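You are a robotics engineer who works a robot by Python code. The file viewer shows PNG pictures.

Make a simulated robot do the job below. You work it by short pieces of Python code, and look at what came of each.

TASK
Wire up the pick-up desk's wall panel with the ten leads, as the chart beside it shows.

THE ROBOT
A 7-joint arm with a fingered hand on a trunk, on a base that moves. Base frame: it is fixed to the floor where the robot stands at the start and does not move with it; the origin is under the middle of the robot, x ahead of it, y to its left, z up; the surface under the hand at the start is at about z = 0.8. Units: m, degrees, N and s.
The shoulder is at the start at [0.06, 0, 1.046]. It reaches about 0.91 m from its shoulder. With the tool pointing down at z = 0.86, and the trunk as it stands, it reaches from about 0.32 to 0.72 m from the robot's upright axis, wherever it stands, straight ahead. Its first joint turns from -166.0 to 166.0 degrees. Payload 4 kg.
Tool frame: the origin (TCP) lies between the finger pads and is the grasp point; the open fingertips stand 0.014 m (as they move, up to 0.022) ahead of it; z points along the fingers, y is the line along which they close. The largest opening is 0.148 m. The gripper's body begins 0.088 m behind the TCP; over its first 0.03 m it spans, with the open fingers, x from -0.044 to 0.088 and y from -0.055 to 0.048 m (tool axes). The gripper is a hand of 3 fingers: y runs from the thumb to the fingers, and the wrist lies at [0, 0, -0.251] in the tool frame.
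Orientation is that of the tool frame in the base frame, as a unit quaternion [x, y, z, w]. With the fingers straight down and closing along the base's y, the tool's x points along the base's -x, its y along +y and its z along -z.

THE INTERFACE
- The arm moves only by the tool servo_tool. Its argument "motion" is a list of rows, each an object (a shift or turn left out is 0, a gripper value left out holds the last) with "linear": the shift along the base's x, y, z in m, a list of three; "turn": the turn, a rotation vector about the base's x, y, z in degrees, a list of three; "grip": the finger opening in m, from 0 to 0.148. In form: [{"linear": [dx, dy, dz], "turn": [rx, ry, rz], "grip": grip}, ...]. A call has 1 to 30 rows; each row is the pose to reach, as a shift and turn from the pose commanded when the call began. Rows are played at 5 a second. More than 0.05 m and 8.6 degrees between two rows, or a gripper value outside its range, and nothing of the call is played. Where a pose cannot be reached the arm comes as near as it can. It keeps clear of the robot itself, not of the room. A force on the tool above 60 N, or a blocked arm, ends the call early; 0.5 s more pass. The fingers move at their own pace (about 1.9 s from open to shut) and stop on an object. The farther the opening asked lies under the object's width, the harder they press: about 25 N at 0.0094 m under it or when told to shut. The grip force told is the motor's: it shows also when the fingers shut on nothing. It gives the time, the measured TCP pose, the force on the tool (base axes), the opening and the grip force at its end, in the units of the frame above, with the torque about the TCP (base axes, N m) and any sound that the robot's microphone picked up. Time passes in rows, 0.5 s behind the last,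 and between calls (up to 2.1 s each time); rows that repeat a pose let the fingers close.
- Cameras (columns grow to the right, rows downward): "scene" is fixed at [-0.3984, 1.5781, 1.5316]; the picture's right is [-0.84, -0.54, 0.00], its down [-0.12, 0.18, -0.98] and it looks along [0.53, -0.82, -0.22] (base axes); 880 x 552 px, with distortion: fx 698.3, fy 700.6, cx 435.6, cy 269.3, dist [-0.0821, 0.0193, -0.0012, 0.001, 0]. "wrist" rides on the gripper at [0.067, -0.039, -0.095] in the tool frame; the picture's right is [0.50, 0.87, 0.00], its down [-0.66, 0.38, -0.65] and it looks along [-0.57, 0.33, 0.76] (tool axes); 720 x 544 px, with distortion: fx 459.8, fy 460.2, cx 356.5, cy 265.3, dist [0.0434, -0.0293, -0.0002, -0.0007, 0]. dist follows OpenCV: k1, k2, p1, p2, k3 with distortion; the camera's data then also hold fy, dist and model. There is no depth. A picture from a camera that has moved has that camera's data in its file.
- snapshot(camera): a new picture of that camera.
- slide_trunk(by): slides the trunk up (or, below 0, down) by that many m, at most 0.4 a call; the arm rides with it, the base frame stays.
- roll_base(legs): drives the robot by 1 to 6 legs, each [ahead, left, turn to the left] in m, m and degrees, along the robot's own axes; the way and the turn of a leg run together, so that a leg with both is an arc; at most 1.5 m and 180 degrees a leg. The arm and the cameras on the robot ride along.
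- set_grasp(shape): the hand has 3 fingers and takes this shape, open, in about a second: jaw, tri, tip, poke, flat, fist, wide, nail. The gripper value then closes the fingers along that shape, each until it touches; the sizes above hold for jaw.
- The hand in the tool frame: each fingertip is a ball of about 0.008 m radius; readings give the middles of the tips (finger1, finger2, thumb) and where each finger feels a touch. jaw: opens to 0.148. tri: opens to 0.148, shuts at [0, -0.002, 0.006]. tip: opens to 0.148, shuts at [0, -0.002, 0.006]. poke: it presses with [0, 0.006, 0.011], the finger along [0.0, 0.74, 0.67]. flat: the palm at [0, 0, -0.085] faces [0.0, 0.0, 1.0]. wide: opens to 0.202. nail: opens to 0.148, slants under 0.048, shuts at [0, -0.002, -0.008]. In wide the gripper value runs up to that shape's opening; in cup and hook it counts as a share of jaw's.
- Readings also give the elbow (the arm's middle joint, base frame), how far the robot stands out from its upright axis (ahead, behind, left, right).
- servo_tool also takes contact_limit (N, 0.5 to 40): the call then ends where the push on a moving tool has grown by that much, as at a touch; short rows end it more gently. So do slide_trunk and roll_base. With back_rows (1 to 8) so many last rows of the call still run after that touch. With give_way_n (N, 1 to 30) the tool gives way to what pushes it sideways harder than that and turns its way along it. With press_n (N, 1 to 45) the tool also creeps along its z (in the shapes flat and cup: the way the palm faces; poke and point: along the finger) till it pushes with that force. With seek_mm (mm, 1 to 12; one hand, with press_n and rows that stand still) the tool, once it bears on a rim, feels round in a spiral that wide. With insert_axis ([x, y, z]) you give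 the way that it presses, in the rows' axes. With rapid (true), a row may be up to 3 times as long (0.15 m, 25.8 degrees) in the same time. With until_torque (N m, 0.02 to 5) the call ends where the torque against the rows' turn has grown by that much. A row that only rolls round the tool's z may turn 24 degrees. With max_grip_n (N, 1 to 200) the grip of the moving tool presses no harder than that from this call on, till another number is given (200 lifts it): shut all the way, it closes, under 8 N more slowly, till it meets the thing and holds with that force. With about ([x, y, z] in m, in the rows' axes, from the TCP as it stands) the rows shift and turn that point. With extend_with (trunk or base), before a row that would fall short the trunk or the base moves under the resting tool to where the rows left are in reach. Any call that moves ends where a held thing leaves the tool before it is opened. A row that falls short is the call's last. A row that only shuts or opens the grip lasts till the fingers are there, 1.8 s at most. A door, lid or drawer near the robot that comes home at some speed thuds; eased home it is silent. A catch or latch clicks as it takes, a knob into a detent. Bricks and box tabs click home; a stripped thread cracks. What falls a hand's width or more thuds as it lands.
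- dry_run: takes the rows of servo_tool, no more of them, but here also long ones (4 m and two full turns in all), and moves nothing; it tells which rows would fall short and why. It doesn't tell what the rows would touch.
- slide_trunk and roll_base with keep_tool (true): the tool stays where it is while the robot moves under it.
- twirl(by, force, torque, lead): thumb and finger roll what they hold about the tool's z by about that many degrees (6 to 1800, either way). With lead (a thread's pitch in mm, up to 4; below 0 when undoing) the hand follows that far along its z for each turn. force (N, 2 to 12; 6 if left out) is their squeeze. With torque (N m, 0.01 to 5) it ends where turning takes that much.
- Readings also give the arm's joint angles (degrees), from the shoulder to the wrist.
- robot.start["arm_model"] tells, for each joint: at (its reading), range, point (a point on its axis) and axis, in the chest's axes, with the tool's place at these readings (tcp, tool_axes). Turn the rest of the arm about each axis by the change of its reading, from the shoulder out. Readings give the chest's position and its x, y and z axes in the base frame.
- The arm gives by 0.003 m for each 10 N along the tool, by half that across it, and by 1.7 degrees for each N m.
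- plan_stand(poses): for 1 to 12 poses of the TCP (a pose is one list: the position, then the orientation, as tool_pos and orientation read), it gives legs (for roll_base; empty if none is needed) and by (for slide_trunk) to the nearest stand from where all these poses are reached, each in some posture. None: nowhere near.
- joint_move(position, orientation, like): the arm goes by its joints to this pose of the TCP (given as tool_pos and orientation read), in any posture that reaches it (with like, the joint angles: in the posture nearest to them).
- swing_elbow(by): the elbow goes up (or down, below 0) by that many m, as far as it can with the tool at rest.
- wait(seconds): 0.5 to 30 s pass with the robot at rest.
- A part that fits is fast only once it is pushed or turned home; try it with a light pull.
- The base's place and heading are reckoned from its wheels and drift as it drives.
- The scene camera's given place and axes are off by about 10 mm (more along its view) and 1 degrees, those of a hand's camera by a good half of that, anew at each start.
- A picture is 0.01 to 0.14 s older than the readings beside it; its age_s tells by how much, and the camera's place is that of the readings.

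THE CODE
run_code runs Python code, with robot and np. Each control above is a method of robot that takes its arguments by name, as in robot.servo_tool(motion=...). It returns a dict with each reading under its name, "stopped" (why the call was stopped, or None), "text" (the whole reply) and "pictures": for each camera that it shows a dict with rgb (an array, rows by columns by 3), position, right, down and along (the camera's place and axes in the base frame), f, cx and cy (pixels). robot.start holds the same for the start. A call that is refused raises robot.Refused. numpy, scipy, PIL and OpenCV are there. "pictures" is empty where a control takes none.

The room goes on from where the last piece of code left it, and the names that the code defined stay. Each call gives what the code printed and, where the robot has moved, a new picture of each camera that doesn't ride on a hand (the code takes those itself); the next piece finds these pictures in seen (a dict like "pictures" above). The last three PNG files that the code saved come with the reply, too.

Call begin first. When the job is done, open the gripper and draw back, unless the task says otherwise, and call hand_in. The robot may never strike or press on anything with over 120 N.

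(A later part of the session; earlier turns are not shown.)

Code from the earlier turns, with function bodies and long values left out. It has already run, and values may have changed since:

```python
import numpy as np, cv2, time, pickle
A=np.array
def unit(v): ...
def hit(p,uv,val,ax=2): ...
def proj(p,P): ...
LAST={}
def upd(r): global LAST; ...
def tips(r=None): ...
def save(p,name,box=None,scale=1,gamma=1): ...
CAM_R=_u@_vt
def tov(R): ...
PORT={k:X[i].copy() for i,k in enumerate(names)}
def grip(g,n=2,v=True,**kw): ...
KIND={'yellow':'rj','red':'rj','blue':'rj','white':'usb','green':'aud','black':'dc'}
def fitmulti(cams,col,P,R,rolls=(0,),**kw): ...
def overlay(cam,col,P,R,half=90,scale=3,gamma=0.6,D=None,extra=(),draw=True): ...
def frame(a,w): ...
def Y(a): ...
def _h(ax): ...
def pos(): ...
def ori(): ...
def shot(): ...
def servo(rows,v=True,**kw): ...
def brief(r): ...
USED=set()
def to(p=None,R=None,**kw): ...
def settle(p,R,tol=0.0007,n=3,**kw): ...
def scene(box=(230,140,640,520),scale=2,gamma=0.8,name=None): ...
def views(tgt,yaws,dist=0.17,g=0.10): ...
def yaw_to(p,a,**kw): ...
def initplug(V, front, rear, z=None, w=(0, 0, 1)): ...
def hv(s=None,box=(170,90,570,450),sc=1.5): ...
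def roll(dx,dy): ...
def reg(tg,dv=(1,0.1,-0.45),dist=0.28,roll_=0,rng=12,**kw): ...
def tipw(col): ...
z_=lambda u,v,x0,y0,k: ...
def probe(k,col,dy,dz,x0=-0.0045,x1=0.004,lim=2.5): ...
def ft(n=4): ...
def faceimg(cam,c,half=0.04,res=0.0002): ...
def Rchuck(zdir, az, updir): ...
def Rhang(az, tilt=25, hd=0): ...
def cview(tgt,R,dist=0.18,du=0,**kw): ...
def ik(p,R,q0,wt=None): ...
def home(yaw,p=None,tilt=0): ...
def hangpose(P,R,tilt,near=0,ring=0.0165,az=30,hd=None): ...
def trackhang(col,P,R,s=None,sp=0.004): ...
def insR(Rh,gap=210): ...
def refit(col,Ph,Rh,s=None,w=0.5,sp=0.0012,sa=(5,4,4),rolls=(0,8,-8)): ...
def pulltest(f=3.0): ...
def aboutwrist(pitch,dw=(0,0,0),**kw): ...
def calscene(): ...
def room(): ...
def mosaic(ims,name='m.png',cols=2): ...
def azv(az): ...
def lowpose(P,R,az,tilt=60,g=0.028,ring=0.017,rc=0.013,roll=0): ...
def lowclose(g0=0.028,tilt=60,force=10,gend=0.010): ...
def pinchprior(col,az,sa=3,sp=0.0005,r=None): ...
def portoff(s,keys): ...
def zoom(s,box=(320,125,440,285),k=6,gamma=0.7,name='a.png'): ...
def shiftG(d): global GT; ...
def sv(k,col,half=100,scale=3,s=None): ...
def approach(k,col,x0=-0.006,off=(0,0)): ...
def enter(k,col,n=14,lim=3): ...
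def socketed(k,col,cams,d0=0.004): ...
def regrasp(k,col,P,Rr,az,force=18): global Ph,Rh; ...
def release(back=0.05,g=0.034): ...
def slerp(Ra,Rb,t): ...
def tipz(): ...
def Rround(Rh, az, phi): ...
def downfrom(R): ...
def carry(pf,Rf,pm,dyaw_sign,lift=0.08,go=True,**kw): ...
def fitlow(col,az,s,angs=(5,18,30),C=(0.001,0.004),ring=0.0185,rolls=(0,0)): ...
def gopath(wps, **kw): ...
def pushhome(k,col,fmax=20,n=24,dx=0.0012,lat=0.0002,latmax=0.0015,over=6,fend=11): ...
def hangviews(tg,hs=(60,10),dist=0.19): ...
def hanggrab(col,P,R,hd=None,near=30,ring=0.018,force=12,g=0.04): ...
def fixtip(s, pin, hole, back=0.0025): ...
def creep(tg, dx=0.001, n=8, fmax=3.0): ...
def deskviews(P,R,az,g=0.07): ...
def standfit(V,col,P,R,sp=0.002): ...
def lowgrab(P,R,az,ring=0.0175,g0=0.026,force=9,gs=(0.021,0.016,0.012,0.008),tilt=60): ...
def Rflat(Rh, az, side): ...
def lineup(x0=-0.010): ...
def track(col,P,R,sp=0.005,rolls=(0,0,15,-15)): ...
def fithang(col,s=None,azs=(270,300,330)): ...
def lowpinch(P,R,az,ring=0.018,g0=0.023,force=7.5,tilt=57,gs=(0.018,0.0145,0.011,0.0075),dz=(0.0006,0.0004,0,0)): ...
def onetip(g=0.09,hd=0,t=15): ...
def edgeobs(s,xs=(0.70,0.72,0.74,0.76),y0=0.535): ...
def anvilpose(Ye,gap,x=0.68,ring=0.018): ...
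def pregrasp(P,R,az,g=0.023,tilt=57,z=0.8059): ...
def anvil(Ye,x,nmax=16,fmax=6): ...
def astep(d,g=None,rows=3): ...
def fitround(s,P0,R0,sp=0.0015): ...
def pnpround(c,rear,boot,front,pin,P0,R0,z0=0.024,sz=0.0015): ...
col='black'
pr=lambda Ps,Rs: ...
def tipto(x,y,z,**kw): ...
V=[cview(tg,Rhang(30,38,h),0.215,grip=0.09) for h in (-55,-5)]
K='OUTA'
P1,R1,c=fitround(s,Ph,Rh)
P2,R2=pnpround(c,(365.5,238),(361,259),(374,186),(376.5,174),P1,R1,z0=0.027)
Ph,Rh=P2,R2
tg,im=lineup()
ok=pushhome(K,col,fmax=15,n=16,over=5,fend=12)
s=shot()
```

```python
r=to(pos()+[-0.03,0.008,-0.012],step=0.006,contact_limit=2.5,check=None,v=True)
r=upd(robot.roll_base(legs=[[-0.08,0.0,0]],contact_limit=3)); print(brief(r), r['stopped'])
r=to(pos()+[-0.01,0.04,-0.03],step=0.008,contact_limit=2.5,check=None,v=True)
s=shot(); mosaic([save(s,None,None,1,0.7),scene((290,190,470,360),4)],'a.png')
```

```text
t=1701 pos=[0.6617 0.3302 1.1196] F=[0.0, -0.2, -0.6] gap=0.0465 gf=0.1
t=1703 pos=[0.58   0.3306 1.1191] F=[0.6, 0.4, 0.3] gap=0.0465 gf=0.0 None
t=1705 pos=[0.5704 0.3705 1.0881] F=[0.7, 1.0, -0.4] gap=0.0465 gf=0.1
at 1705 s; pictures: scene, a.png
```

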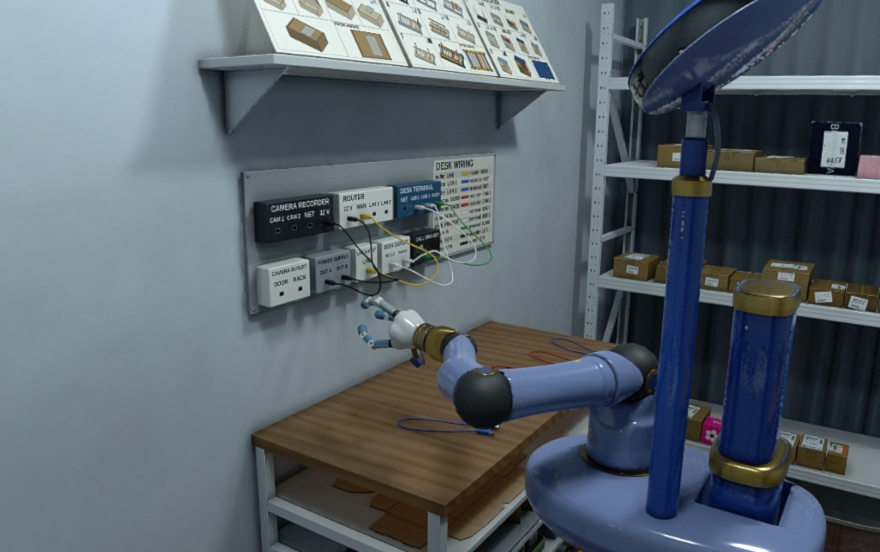

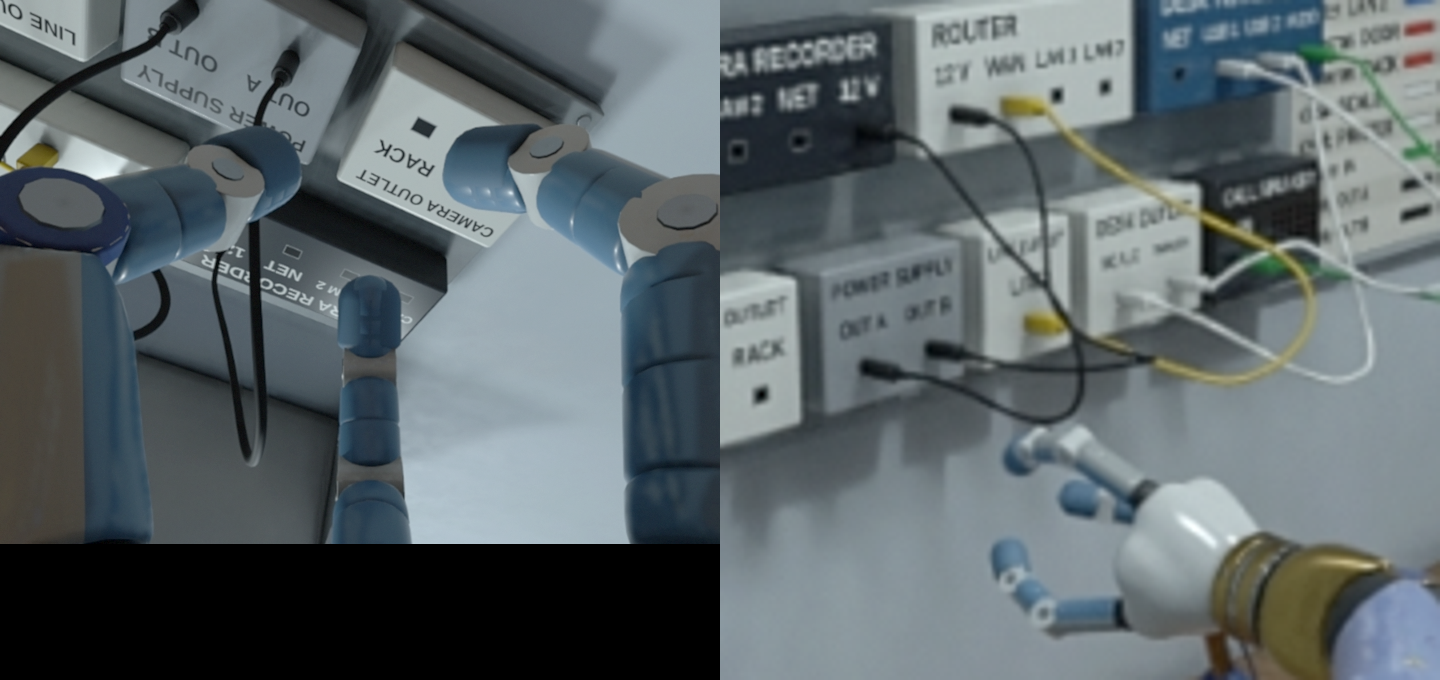

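```python
r=aboutwrist(70,dw=(0.02,0.0,0.12),v=True,check=None)
upd(robot.slide_trunk(by=0.08)); 
home(0,p=[0.34,0.36,1.06])
roll(0.08,-0.09)
s=reg([0.748,0.27,1.21],dv=(1,0.1,-0.35),dist=0.38,grip=0.13); im1=save(s,None,None,1,0.8)
home(0,p=[0.42,0.25,1.05])
Rv=Rchuck([0,0,-1],150,[-1,0,0]); print(np.linalg.norm(tov(Rv@ori().T)))
im1.save('a.png')
```

```text
t=1708 pos=[0.4484 0.3698 0.9589] F=[-0.1, -0.6, 0.8] gap=0.0465 gf=0.1
t=1713 pos=[0.3387 0.3602 1.0597] F=[-0.5, -0.4, 0.4] gap=0.0462 gf=0.0 [-3.2, 7.3, 0.8, 120.3, -0.3, 52.4, -86.9]
t=1714 pos=[0.4203 0.2667 1.0593] F=[-0.8, -0.3, 0.3] gap=0.0462 gf=0.0 base [0.003 0.25  1.149]
register ['CNET', 'RACK', 'CAM2'] [-1.08  0.35 -0.4   0.04] max res 0.2
t=1719 pos=[0.4193 0.2493 1.0498] F=[-0.1, 0.4, -0.7] gap=0.1291 gf=0.0 [-1.2, 8.2, -0.2, 121.1, 0.0, 50.7, -90.3]
149.6883405277454
at 1719 s; pictures: scene, a.png
```

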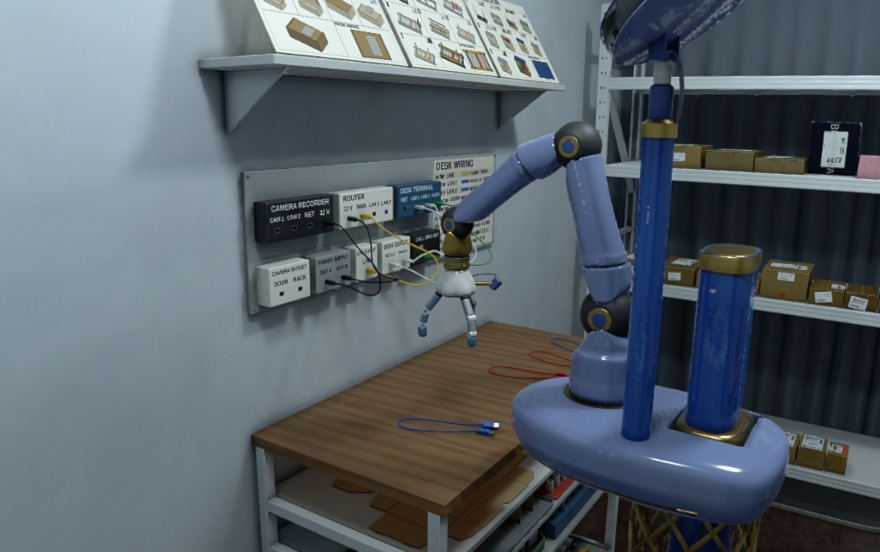

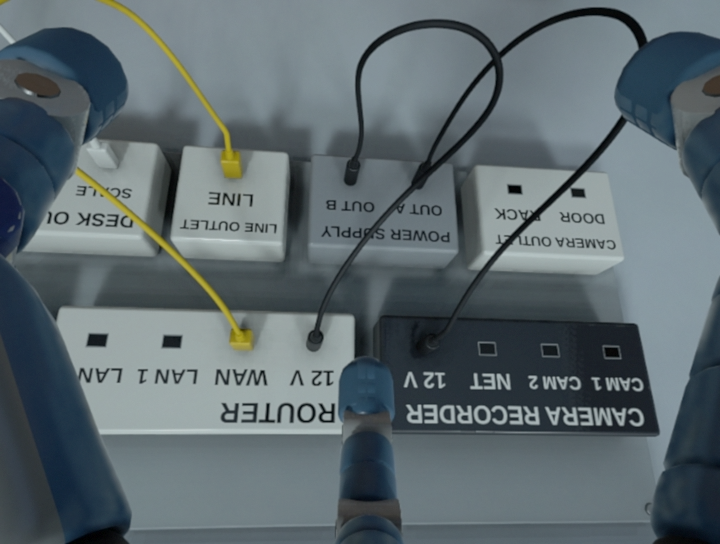

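```python
Rv=Y(90); d=Rv@CAM_R[:,2]; print(d)
V=views([0.36,0.21,0.807],[90,150],dist=0.24,g=0.12); print(LAST['joint angles'],pos())
mosaic([save(v,None,None,1.3,0.8) for v in V],'a.png')
```

```text
[-0.3271  0.5665 -0.7564]
would fall short: row 7, 8, 9, 10 (row 7: joint 7 at its end (1 is at the shoulder); short by 0.005 m and 4.0 degrees; another posture of the arm reaches the last pose; with extend_with the robot looks for a place from which the rows are in reach)
Traceback (most recent call last):
  File "code255", line 2, in <module>
    V=views([0.36,0.21,0.807],[90,150],dist=0.24,g=0.12); print(LAST['joint angles'],pos())
  File "code39", line 7, in views
    yaw_to(p,a,grip=g,hold=2); out.append(shot())
    ~~~~~~^^^^^^^^^^^^^^^^^^^
  File "code39", line 16, in yaw_to
    return path([(p0+(A(p)-p0)*k/n,Y(a0+(a-a0)*k/n)) for k in range(1,n+1)],**{'step':0.035,'astep':8,**kw})
RuntimeError: dry fail at 0/10
at 1722 s; pictures: scene
```

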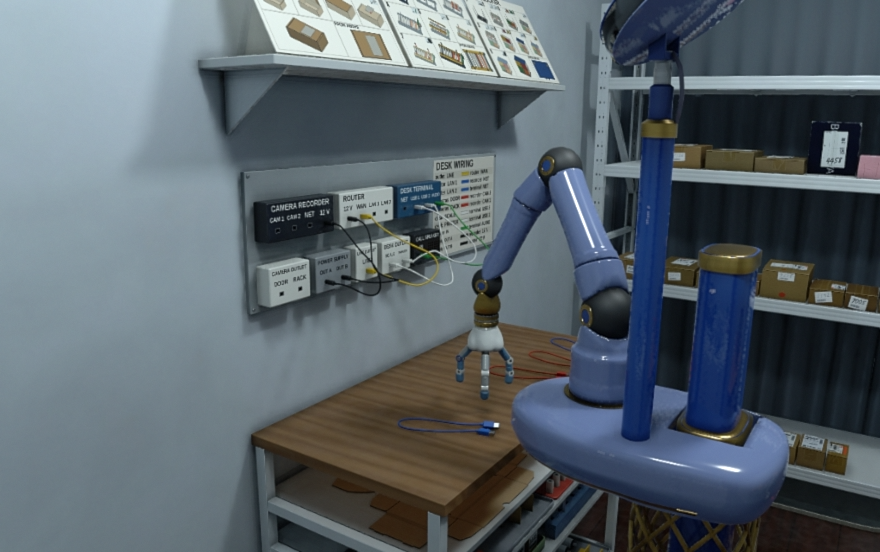

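```python
s1=shot(); save(s1,'a.png',None,2,0.8); print(LAST['joint angles'])
```

```text
[37.1, 30.6, 22.9, 128.0, -26.6, 25.9, -173.7]
at 1722 s; pictures: a.png
```

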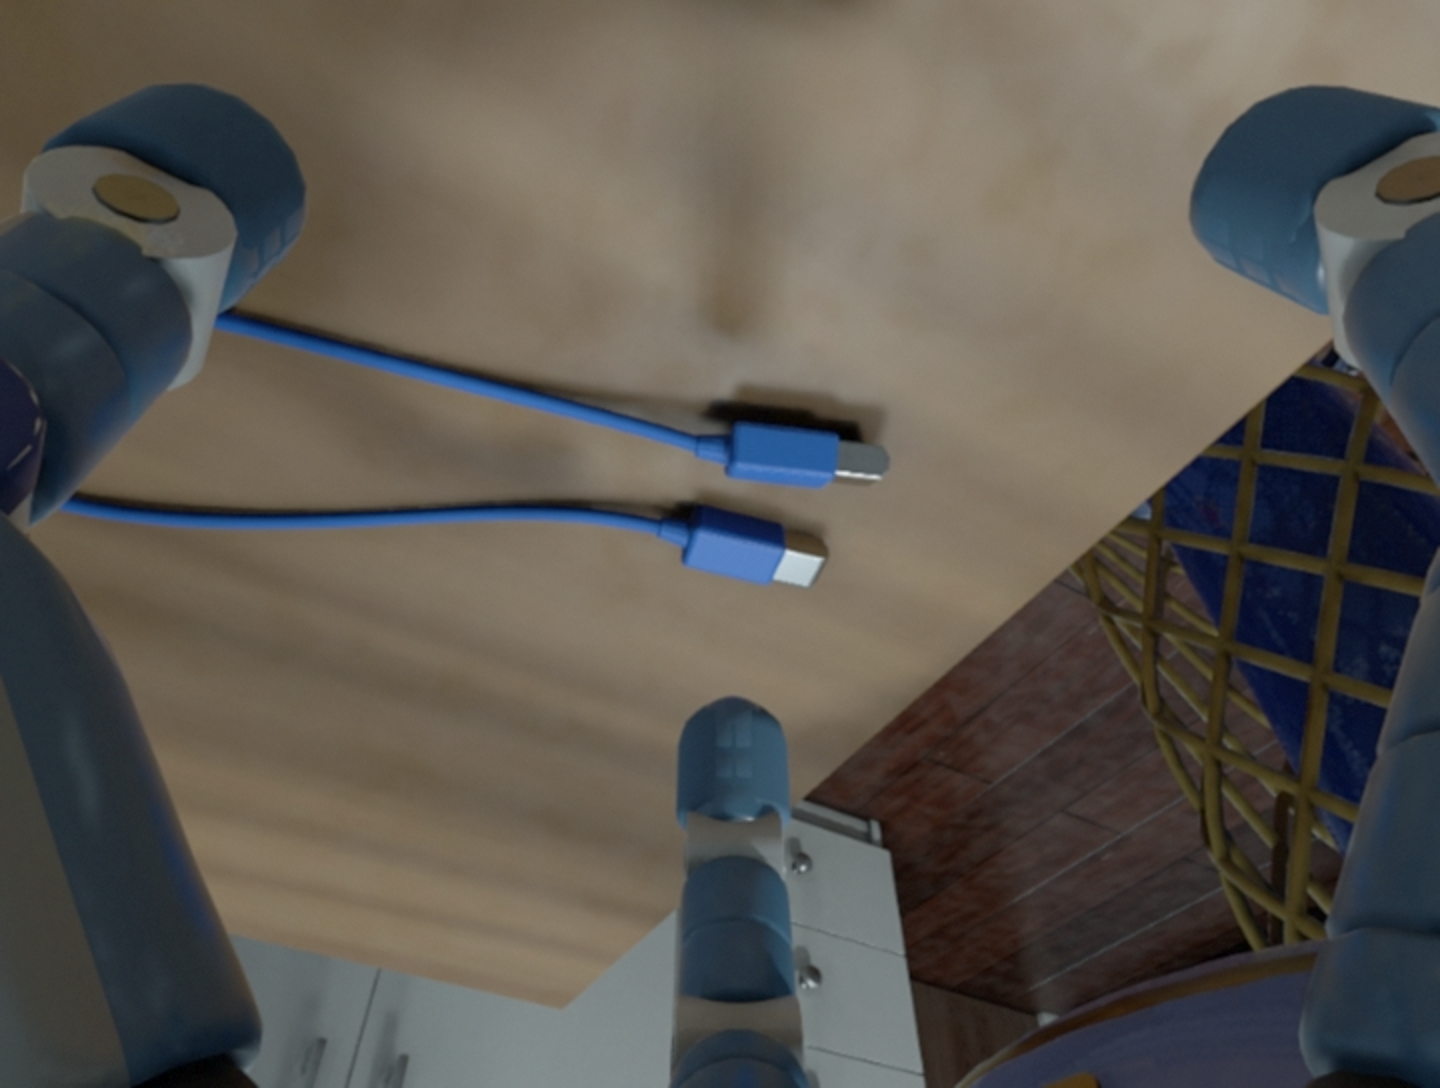

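```python
col='blue'; print(KIND)
ims=[]; cand=[]
for fr,re in (((417,231),(366,225)),((389,277),(346,267))):
    best=None
    for w,z in (((0,0,1),0.8077),(None,0.8059)):
        Pf=hit(s1,fr,z); Pb=hit(s1,re,z); a=unit(Pf-Pb); R0=frame(a,w if w else np.cross([0,0,1.],a))
        pz=lambda Ps,Rs,z=z:((Ps[:,2]-z)/0.001)**2+(Rs[:,2,0]/np.radians(3))**2
        P,R,s_,n_=fitmulti([s1],col,Pf,R0,rolls=(0,10,-10,25,-25),sp=0.001,sa=(6,3,3),prior=pz); print(P.round(4),R[:,0].round(2),R[:,1].round(2),round(s_/n_,2))
        ims.append(overlay(s1,col,P,R,half=55,scale=4)); cand.append((P,R))
mosaic(ims,'a.png',4)
```

```text
{'yellow': 'rj', 'red': 'rj', 'blue': 'rj', 'white': 'usb', 'green': 'aud', 'black': 'dc'}
[0.3456 0.1832 0.8071] [-0.93 -0.37 -0.02] [-0.31  0.75  0.59] 0.63
[0.3458 0.1838 0.8065] [-0.94 -0.35 -0.03] [ 0.25 -0.74  0.62] 0.68
[0.3406 0.2165 0.8078] [-0.97 -0.25  0.04] [ 0.1  -0.25  0.96] 0.61
[0.3396 0.2183 0.8056] [-0.97 -0.24  0.02] [ 0.2  -0.85 -0.49] 0.61
at 1722 s; pictures: a.png
```

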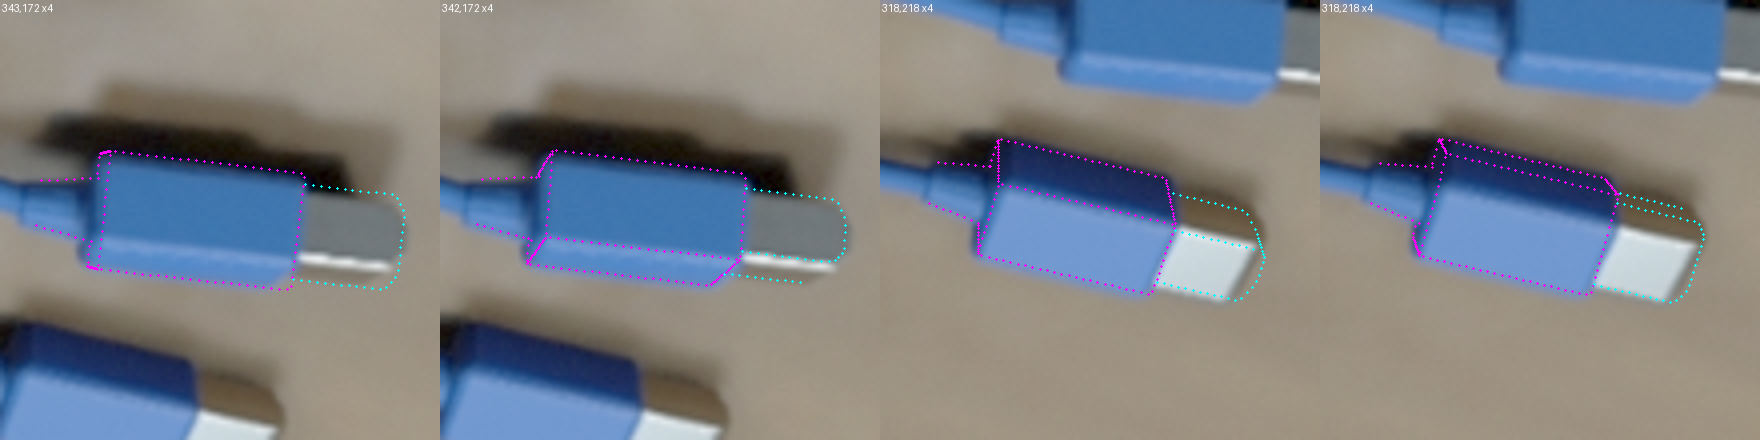

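```python
Pm=A([0.343,0.20,0.807]); Rm=frame([-0.95,-0.3,0],[0,0,1])
yaw_to([0.42,0.2,0.96],-75,grip=0.09); print(LAST['joint angles'])
V=deskviews(Pm,Rm,270,g=0.09); print(LAST['joint angles'],pos())
ims=[]
for v in V:
    u=proj(v,Pm+[0.008,0,0]).astype(int); ims.append(zoom(v,(u[0]-110,u[1]-100,u[0]+110,u[1]+100),4,name=None))
mosaic(ims,'a.png')
```

```text
[2.2, 19.7, -5.1, 125.5, 3.3, 35.0, -25.2]
[-13.4, 62.7, -8.8, 85.9, -2.5, 83.0, -11.7] [0.3865 0.2465 0.8641]
at 1730 s; pictures: scene, a.png
```

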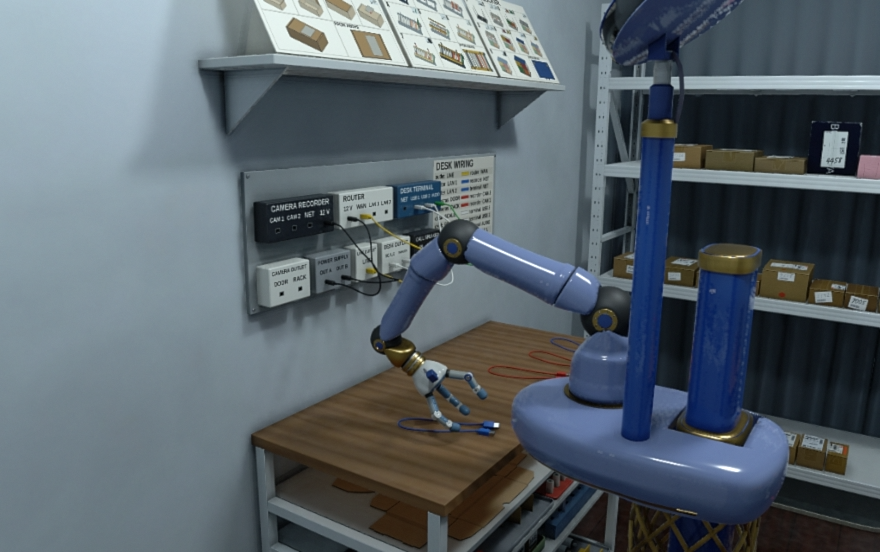

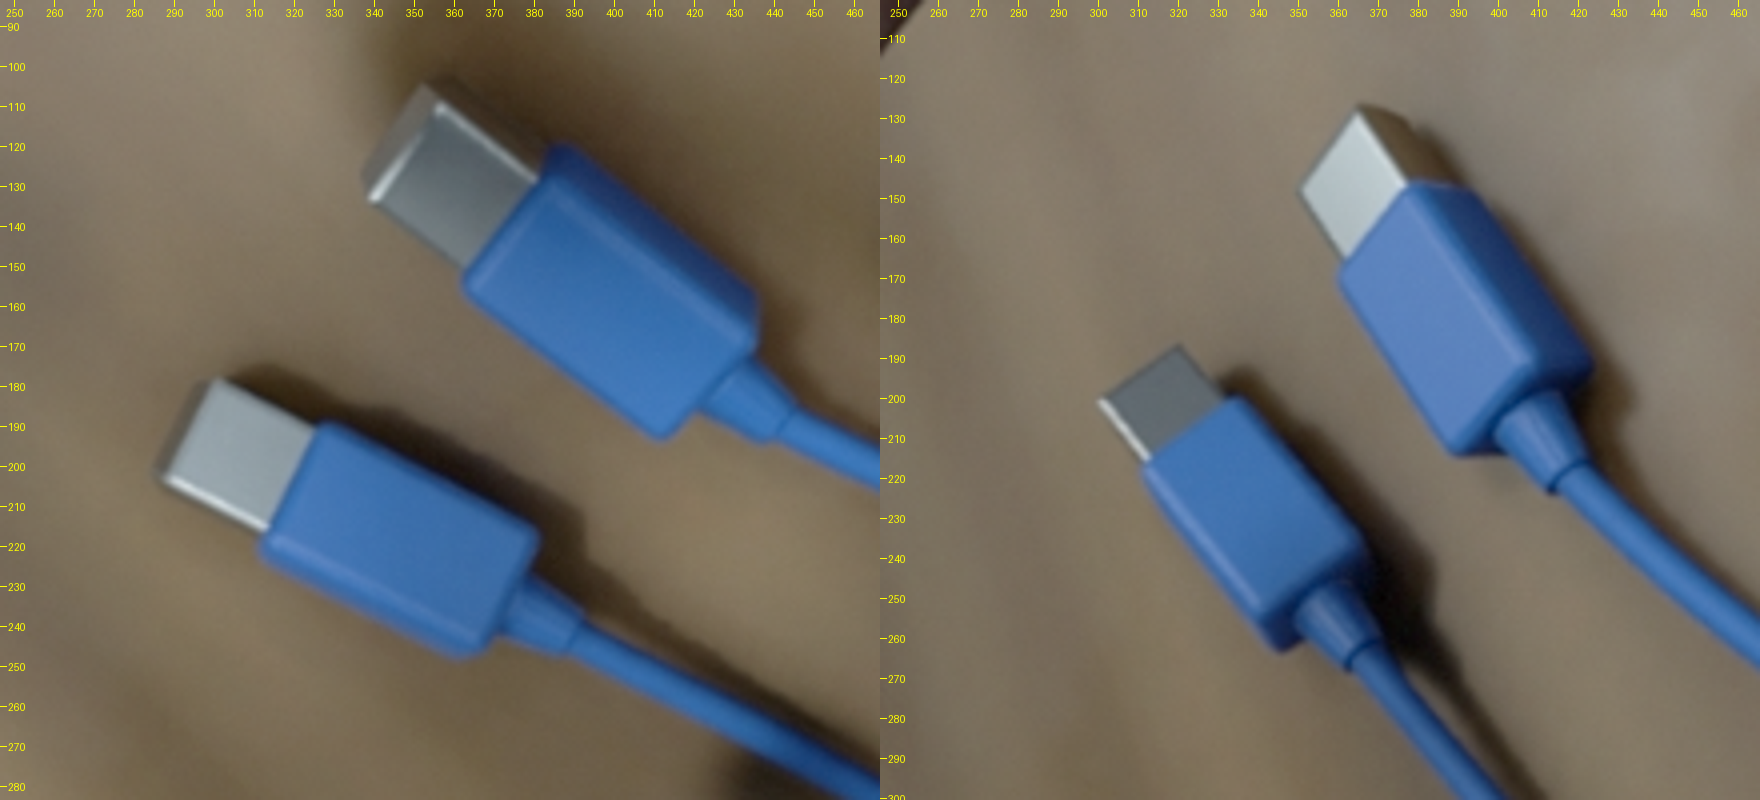

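```python
V3=[s1]+V; ims=[]; PL=[]
for fr,re in (([(417,231),(319,205),(323,211)],[(366,225),(372,234),(356,250)]),([(389,277),(375,139),(377,158)],[(346,267),(424,176),(405,202)])):
    Pf,R0=initplug(V3,fr,re)
    P,R,s_,n_=fitmulti(V3,col,Pf,R0,rolls=(0,30,60,90,120,150),sp=0.001,sa=(8,3,3)); print(Pf,P.round(4),R[:,0].round(2),R[:,1].round(2),round(s_/n_,2))
    ims+=[overlay(v,col,P,R,half=65,scale=4) for v in V3]; PL.append((P,R))
mosaic(ims,'a.png',3)
```

```text
[0.3463 0.1822 0.8103] [0.3475 0.1823 0.8093] [-0.93 -0.38 -0.01] [-0.28  0.71 -0.64] 0.65
[0.3402 0.2177 0.8065] [0.3405 0.2174 0.8056] [-0.97 -0.24 -0.04] [-0.23  0.96 -0.13] 0.57
at 1730 s; pictures: a.png
```

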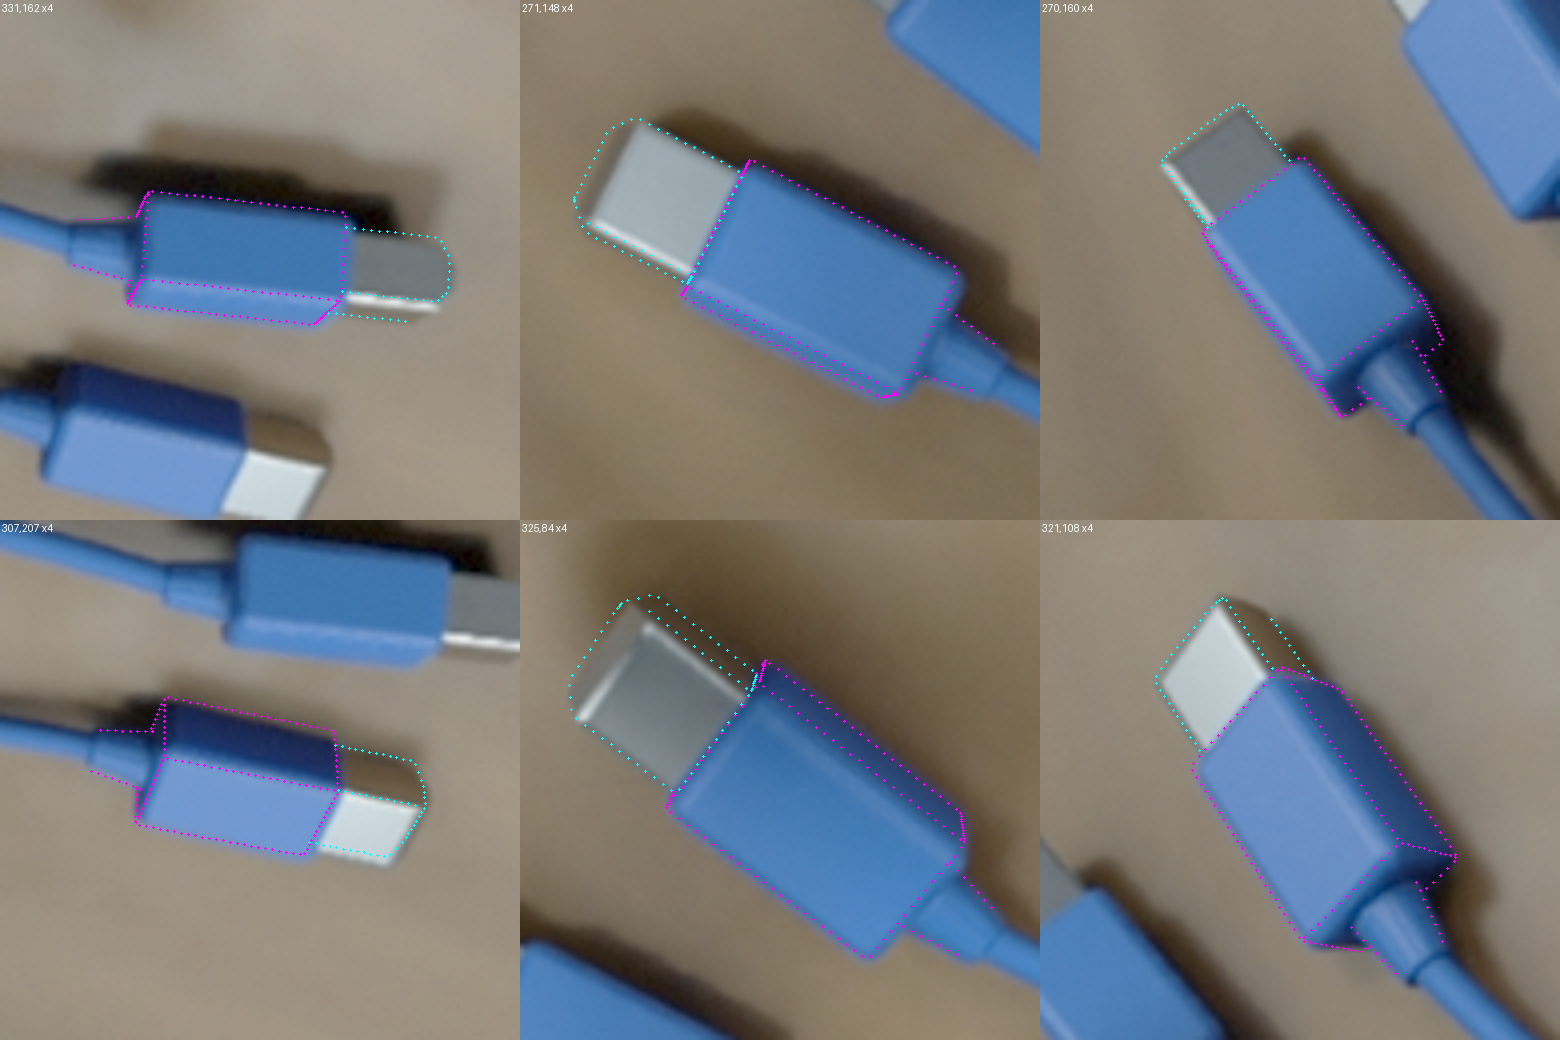

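```python
Rt=Rhang(30,22,245); to([0.38,0.22,0.90],Rt,step=0.03,astep=8,grip=0.09,hold=2); t1=tips()[0]; print(t1,tipz(),LAST['joint angles'])
P2,R2=PL[1]; b=P2-0.012*R2[:,0]
tipto(b[0],b[1],0.828,step=0.02,hold=1,check=None); settle(A([b[0],b[1],0.826])-Rt@t1,Rt)
servo([{'linear':[0,0,-0.001*j]} for j in range(1,12)],contact_limit=1.5); print(tipz())
servo([{'linear':[0,0,-0.0005]}]+[{'linear':[-0.001*j,0.004*j,-0.0005]} for j in range(1,9)]); print(tipz())
to(pos()+[0,0,0.04],step=0.01,check=None)
P,R=PL[0]; V=deskviews(P,R,270,g=0.08)
Q=fitmulti(V,col,P,R,rolls=(0,20,-20,45,-45),sp=0.002,sa=(8,3,3)); print(Q[0],Q[1][:,0].round(2),Q[1][:,1].round(2),Q[2]/Q[3])
mosaic([overlay(v,col,Q[0],Q[1],half=150,scale=2.6) for v in V],'a.png')
```

```text
[0.0453 0.0264 0.0064] [0.8744 0.9046 0.9043] [-29.0, 33.3, -22.0, 126.4, -10.9, 35.1, 13.0]
t=1736 pos=[0.3333 0.1788 0.8462] F=[0.2, 0.2, 1.9] gap=0.0898 gf=0.1 STOPPED: stopped in row 8: the force on the tool changed by as much as was asked touch:[[.0469,.0252,.0154],-,-]
[0.8214 0.8508 0.8502]
t=1738 pos=[0.3251 0.2104 0.8449] F=[0.1, 0.3, 0.3] gap=0.0903 gf=0.1
[0.8197 0.8495 0.8489]
[0.3478 0.1816 0.8084] [-0.92 -0.39 -0.03] [-0.29  0.73 -0.62] 0.6374822149918072
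at 1743 s; pictures: scene, a.png
```

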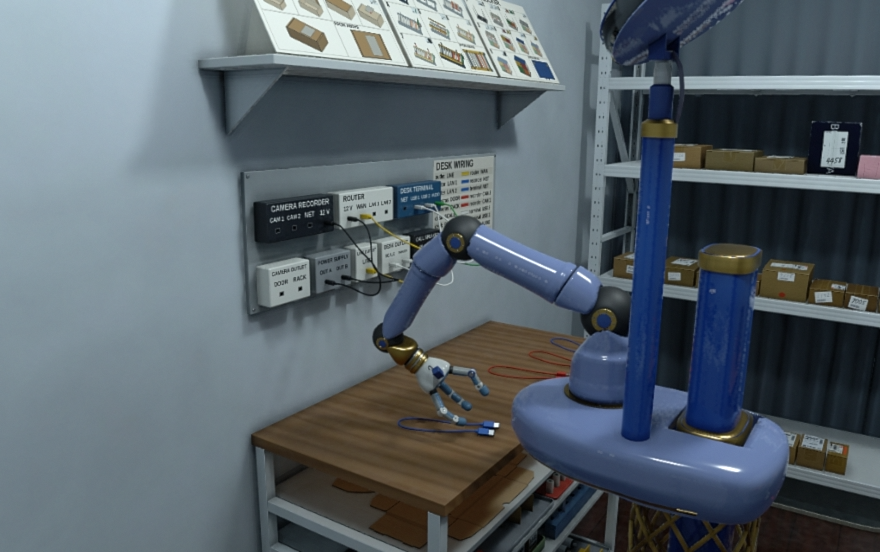

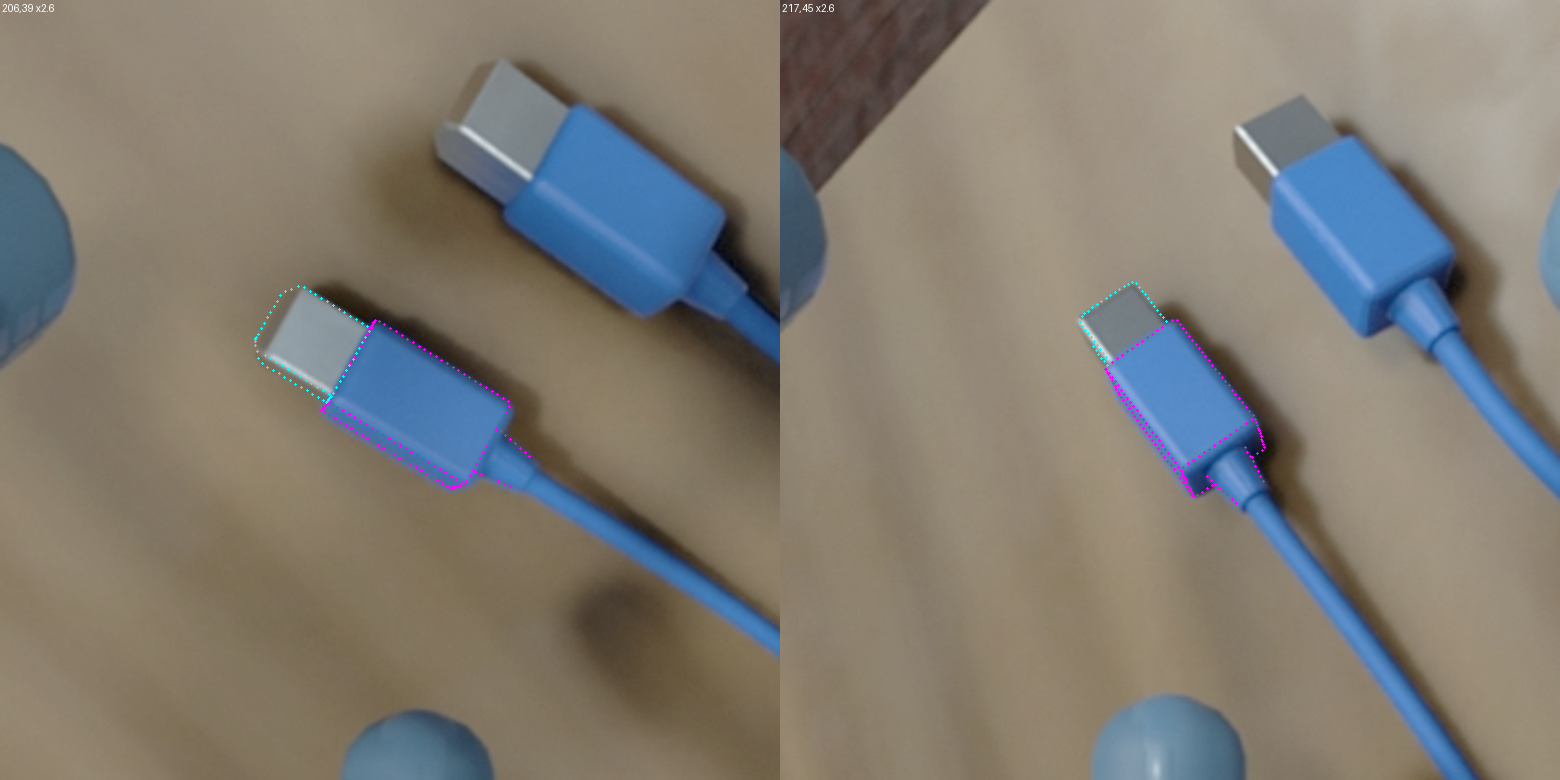

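```python
Pf,R0=initplug(V,[(206+545/2.6,39+165/2.6),(217+(1300-780)/2.6,45+175/2.6)],[(206+685/2.6,39+262/2.6),(217+(1410-780)/2.6,45+288/2.6)])
Q2=fitmulti(V,col,Pf,R0,rolls=(0,30,60,90,120,150),sp=0.001,sa=(8,3,3)); print(Q2[0],Q2[1][:,0].round(2),Q2[1][:,1].round(2),Q2[2]/Q2[3])
mosaic([overlay(v,col,Q2[0],Q2[1],half=80,scale=4) for v in V],'a.png')
```

```text
[0.339  0.2225 0.8086] [-0.94 -0.35 -0.03] [-0.24  0.71 -0.66] 0.6081124017896178
at 1743 s; pictures: a.png
```

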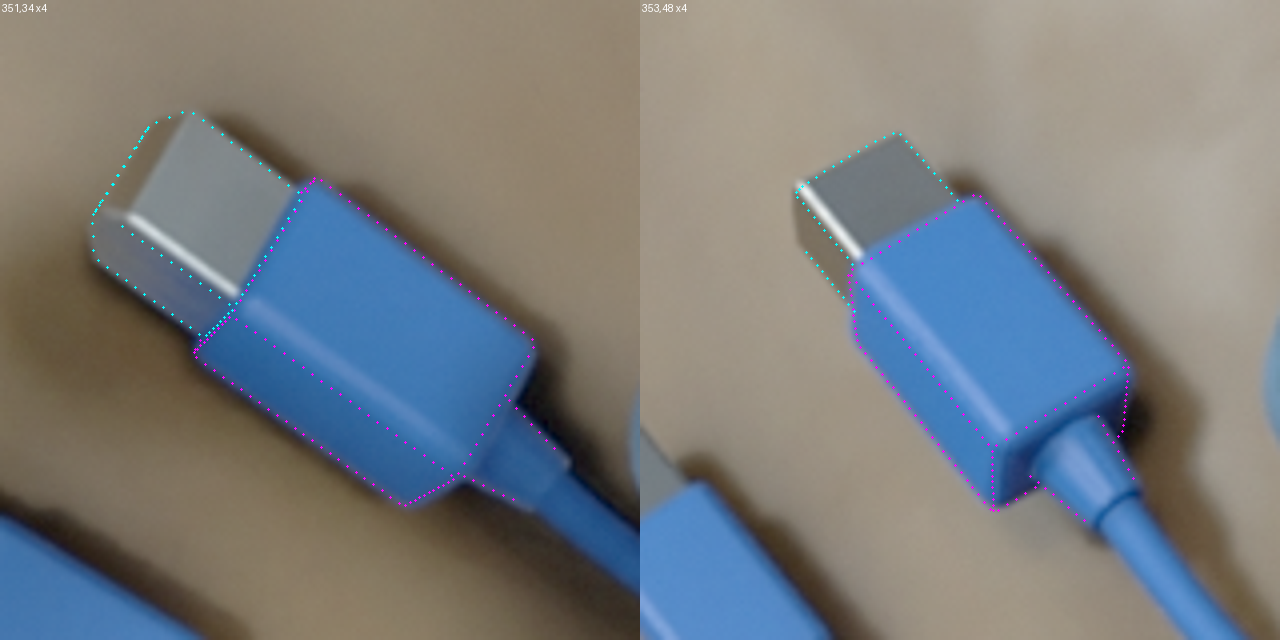

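```python
P,R=Q2[0],Q2[1]; az=270
po,pc,Rg=lowpose(P,R,az,g=0.028,ring=0.0175,tilt=60); q,e=ik(po,Rg,LAST['joint angles']); print(q.round(0),e,(po-0.251*Rg[:,2]).round(3))
to(po+[0,0,0.018],Rg,step=0.015,astep=5,hold=3,check=None,grip=0.028); print(brief(LAST),LAST['joint angles'])
s=shot(); im0=overlay(s,col,P,R,half=120,scale=3)
lowgrab(P,R,az,g0=0.028,gs=(0.023,0.019,0.015,0.011,0.008))
s=shot(); mosaic([im0,hv(s)],'a.png')
```

```text
[-11.  71.  -6.  83.  -7.  84. -10.] 3.59463414987738e-05 [0.561 0.304 0.947]
t=1744 pos=[0.3564 0.2288 0.8388] F=[0.01, -0.08, 0.01] gap=0.0281 gf=0.1 [-11.3, 68.7, -5.9, 85.4, -7.4, 84.7, -10.1]
t=1748 pos=[0.3557 0.2289 0.8211] F=[-0.7, -0.1, 0.7] gap=0.0286 gf=0.1 STOPPED: stopped in row 7: the force on the tool changed by as much as was asked touch:[-,[-.0322,.0259,-.0051],-]
tips [0.8093 0.8089 0.837 ] off [-1.2 -0.1 -0.2]
0.023 [0.8102 0.8096 0.832 ] gf 0.1 [False, True, False] None
0.019 [0.8102 0.81   0.8313] gf 0.1 [True, True, False] None
0.015 [0.8094 0.8098 0.8302] gf 0.1 [True, True, False] None
0.011 [0.8106 0.8098 0.8219] gf 6.1 [True, True, True] None
0.008 [0.8113 0.8112 0.8232] gf 8.8 [True, True, True] None
t=1754 pos=[0.3559 0.2297 0.8163] F=[-0.2, 0.45, 3.95] gap=0.0140 gf=8.7 touch:[[.0063,.0042,.0039],[-.0065,.003,.0036],[.0003,-.0047,.0062]]
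[[0.0113, 0.0033, 0.0038], [-0.0109, 0.0033, 0.0046], [0.0002, -0.01, 0.0035]]
at 1754 s; pictures: scene, a.png
```

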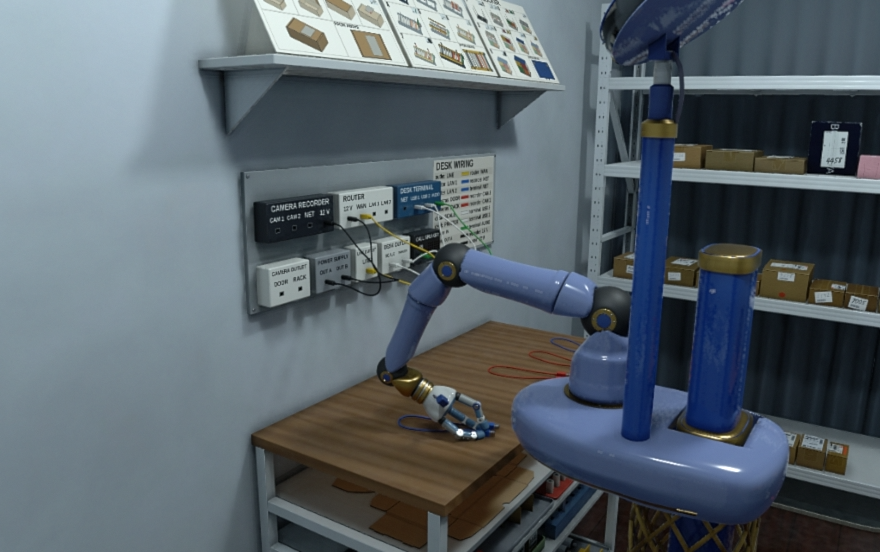

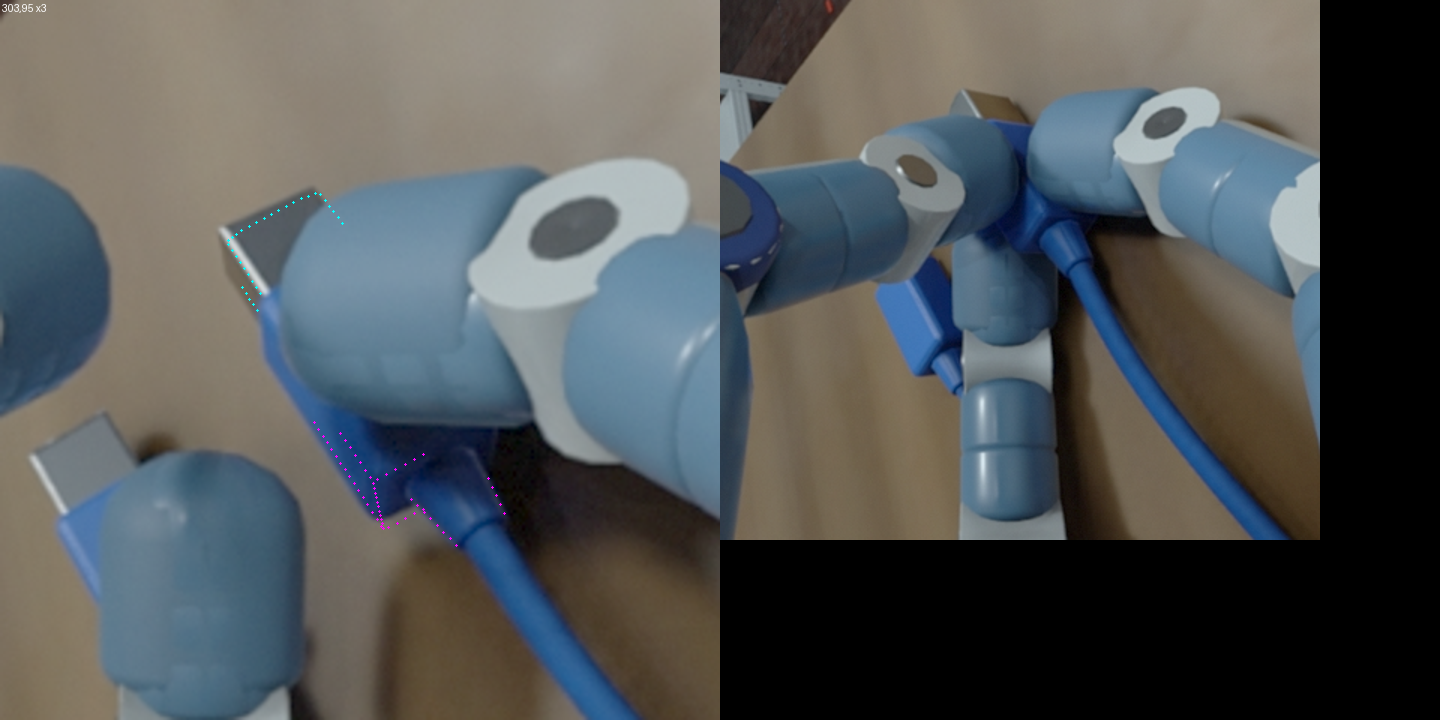

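```python
gopath([(pos()+[0.002,0,0.025],ori())],step=0.005,hold=2,check=None,v=True)
s=shot(); Ph,Rh,c=fitlow(col,270,s,angs=(18,30),C=(-0.003,0.005),rolls=(90,90)); print(Ph-0.0175*Rh[:,0],tips().round(4).tolist())
mosaic([overlay(c,col,Ph,Rh,half=100,scale=4),zoom(s,(300,130,440,290),5,name=None)],'a.png')
```

```text
t=1756 pos=[0.359  0.2287 0.839 ] F=[-0.47, -0.21, -0.06] gap=0.0139 gf=9.1 touch:[[.0063,.0045,.0047],[-.0058,.0035,.0049],[-.0001,-.0031,.0057]]
in hand [ 0.0001 -0.0027  0.0208] [-0.008 -0.483  0.875] [ 0.003 -0.875 -0.483] [0.41, 0.41]
[0.0002 0.0058 0.0055] [[0.0123, 0.0045, 0.0055], [-0.0112, 0.0043, 0.0053], [-0.0004, -0.009, 0.0031]]
at 1756 s; pictures: scene, a.png
```

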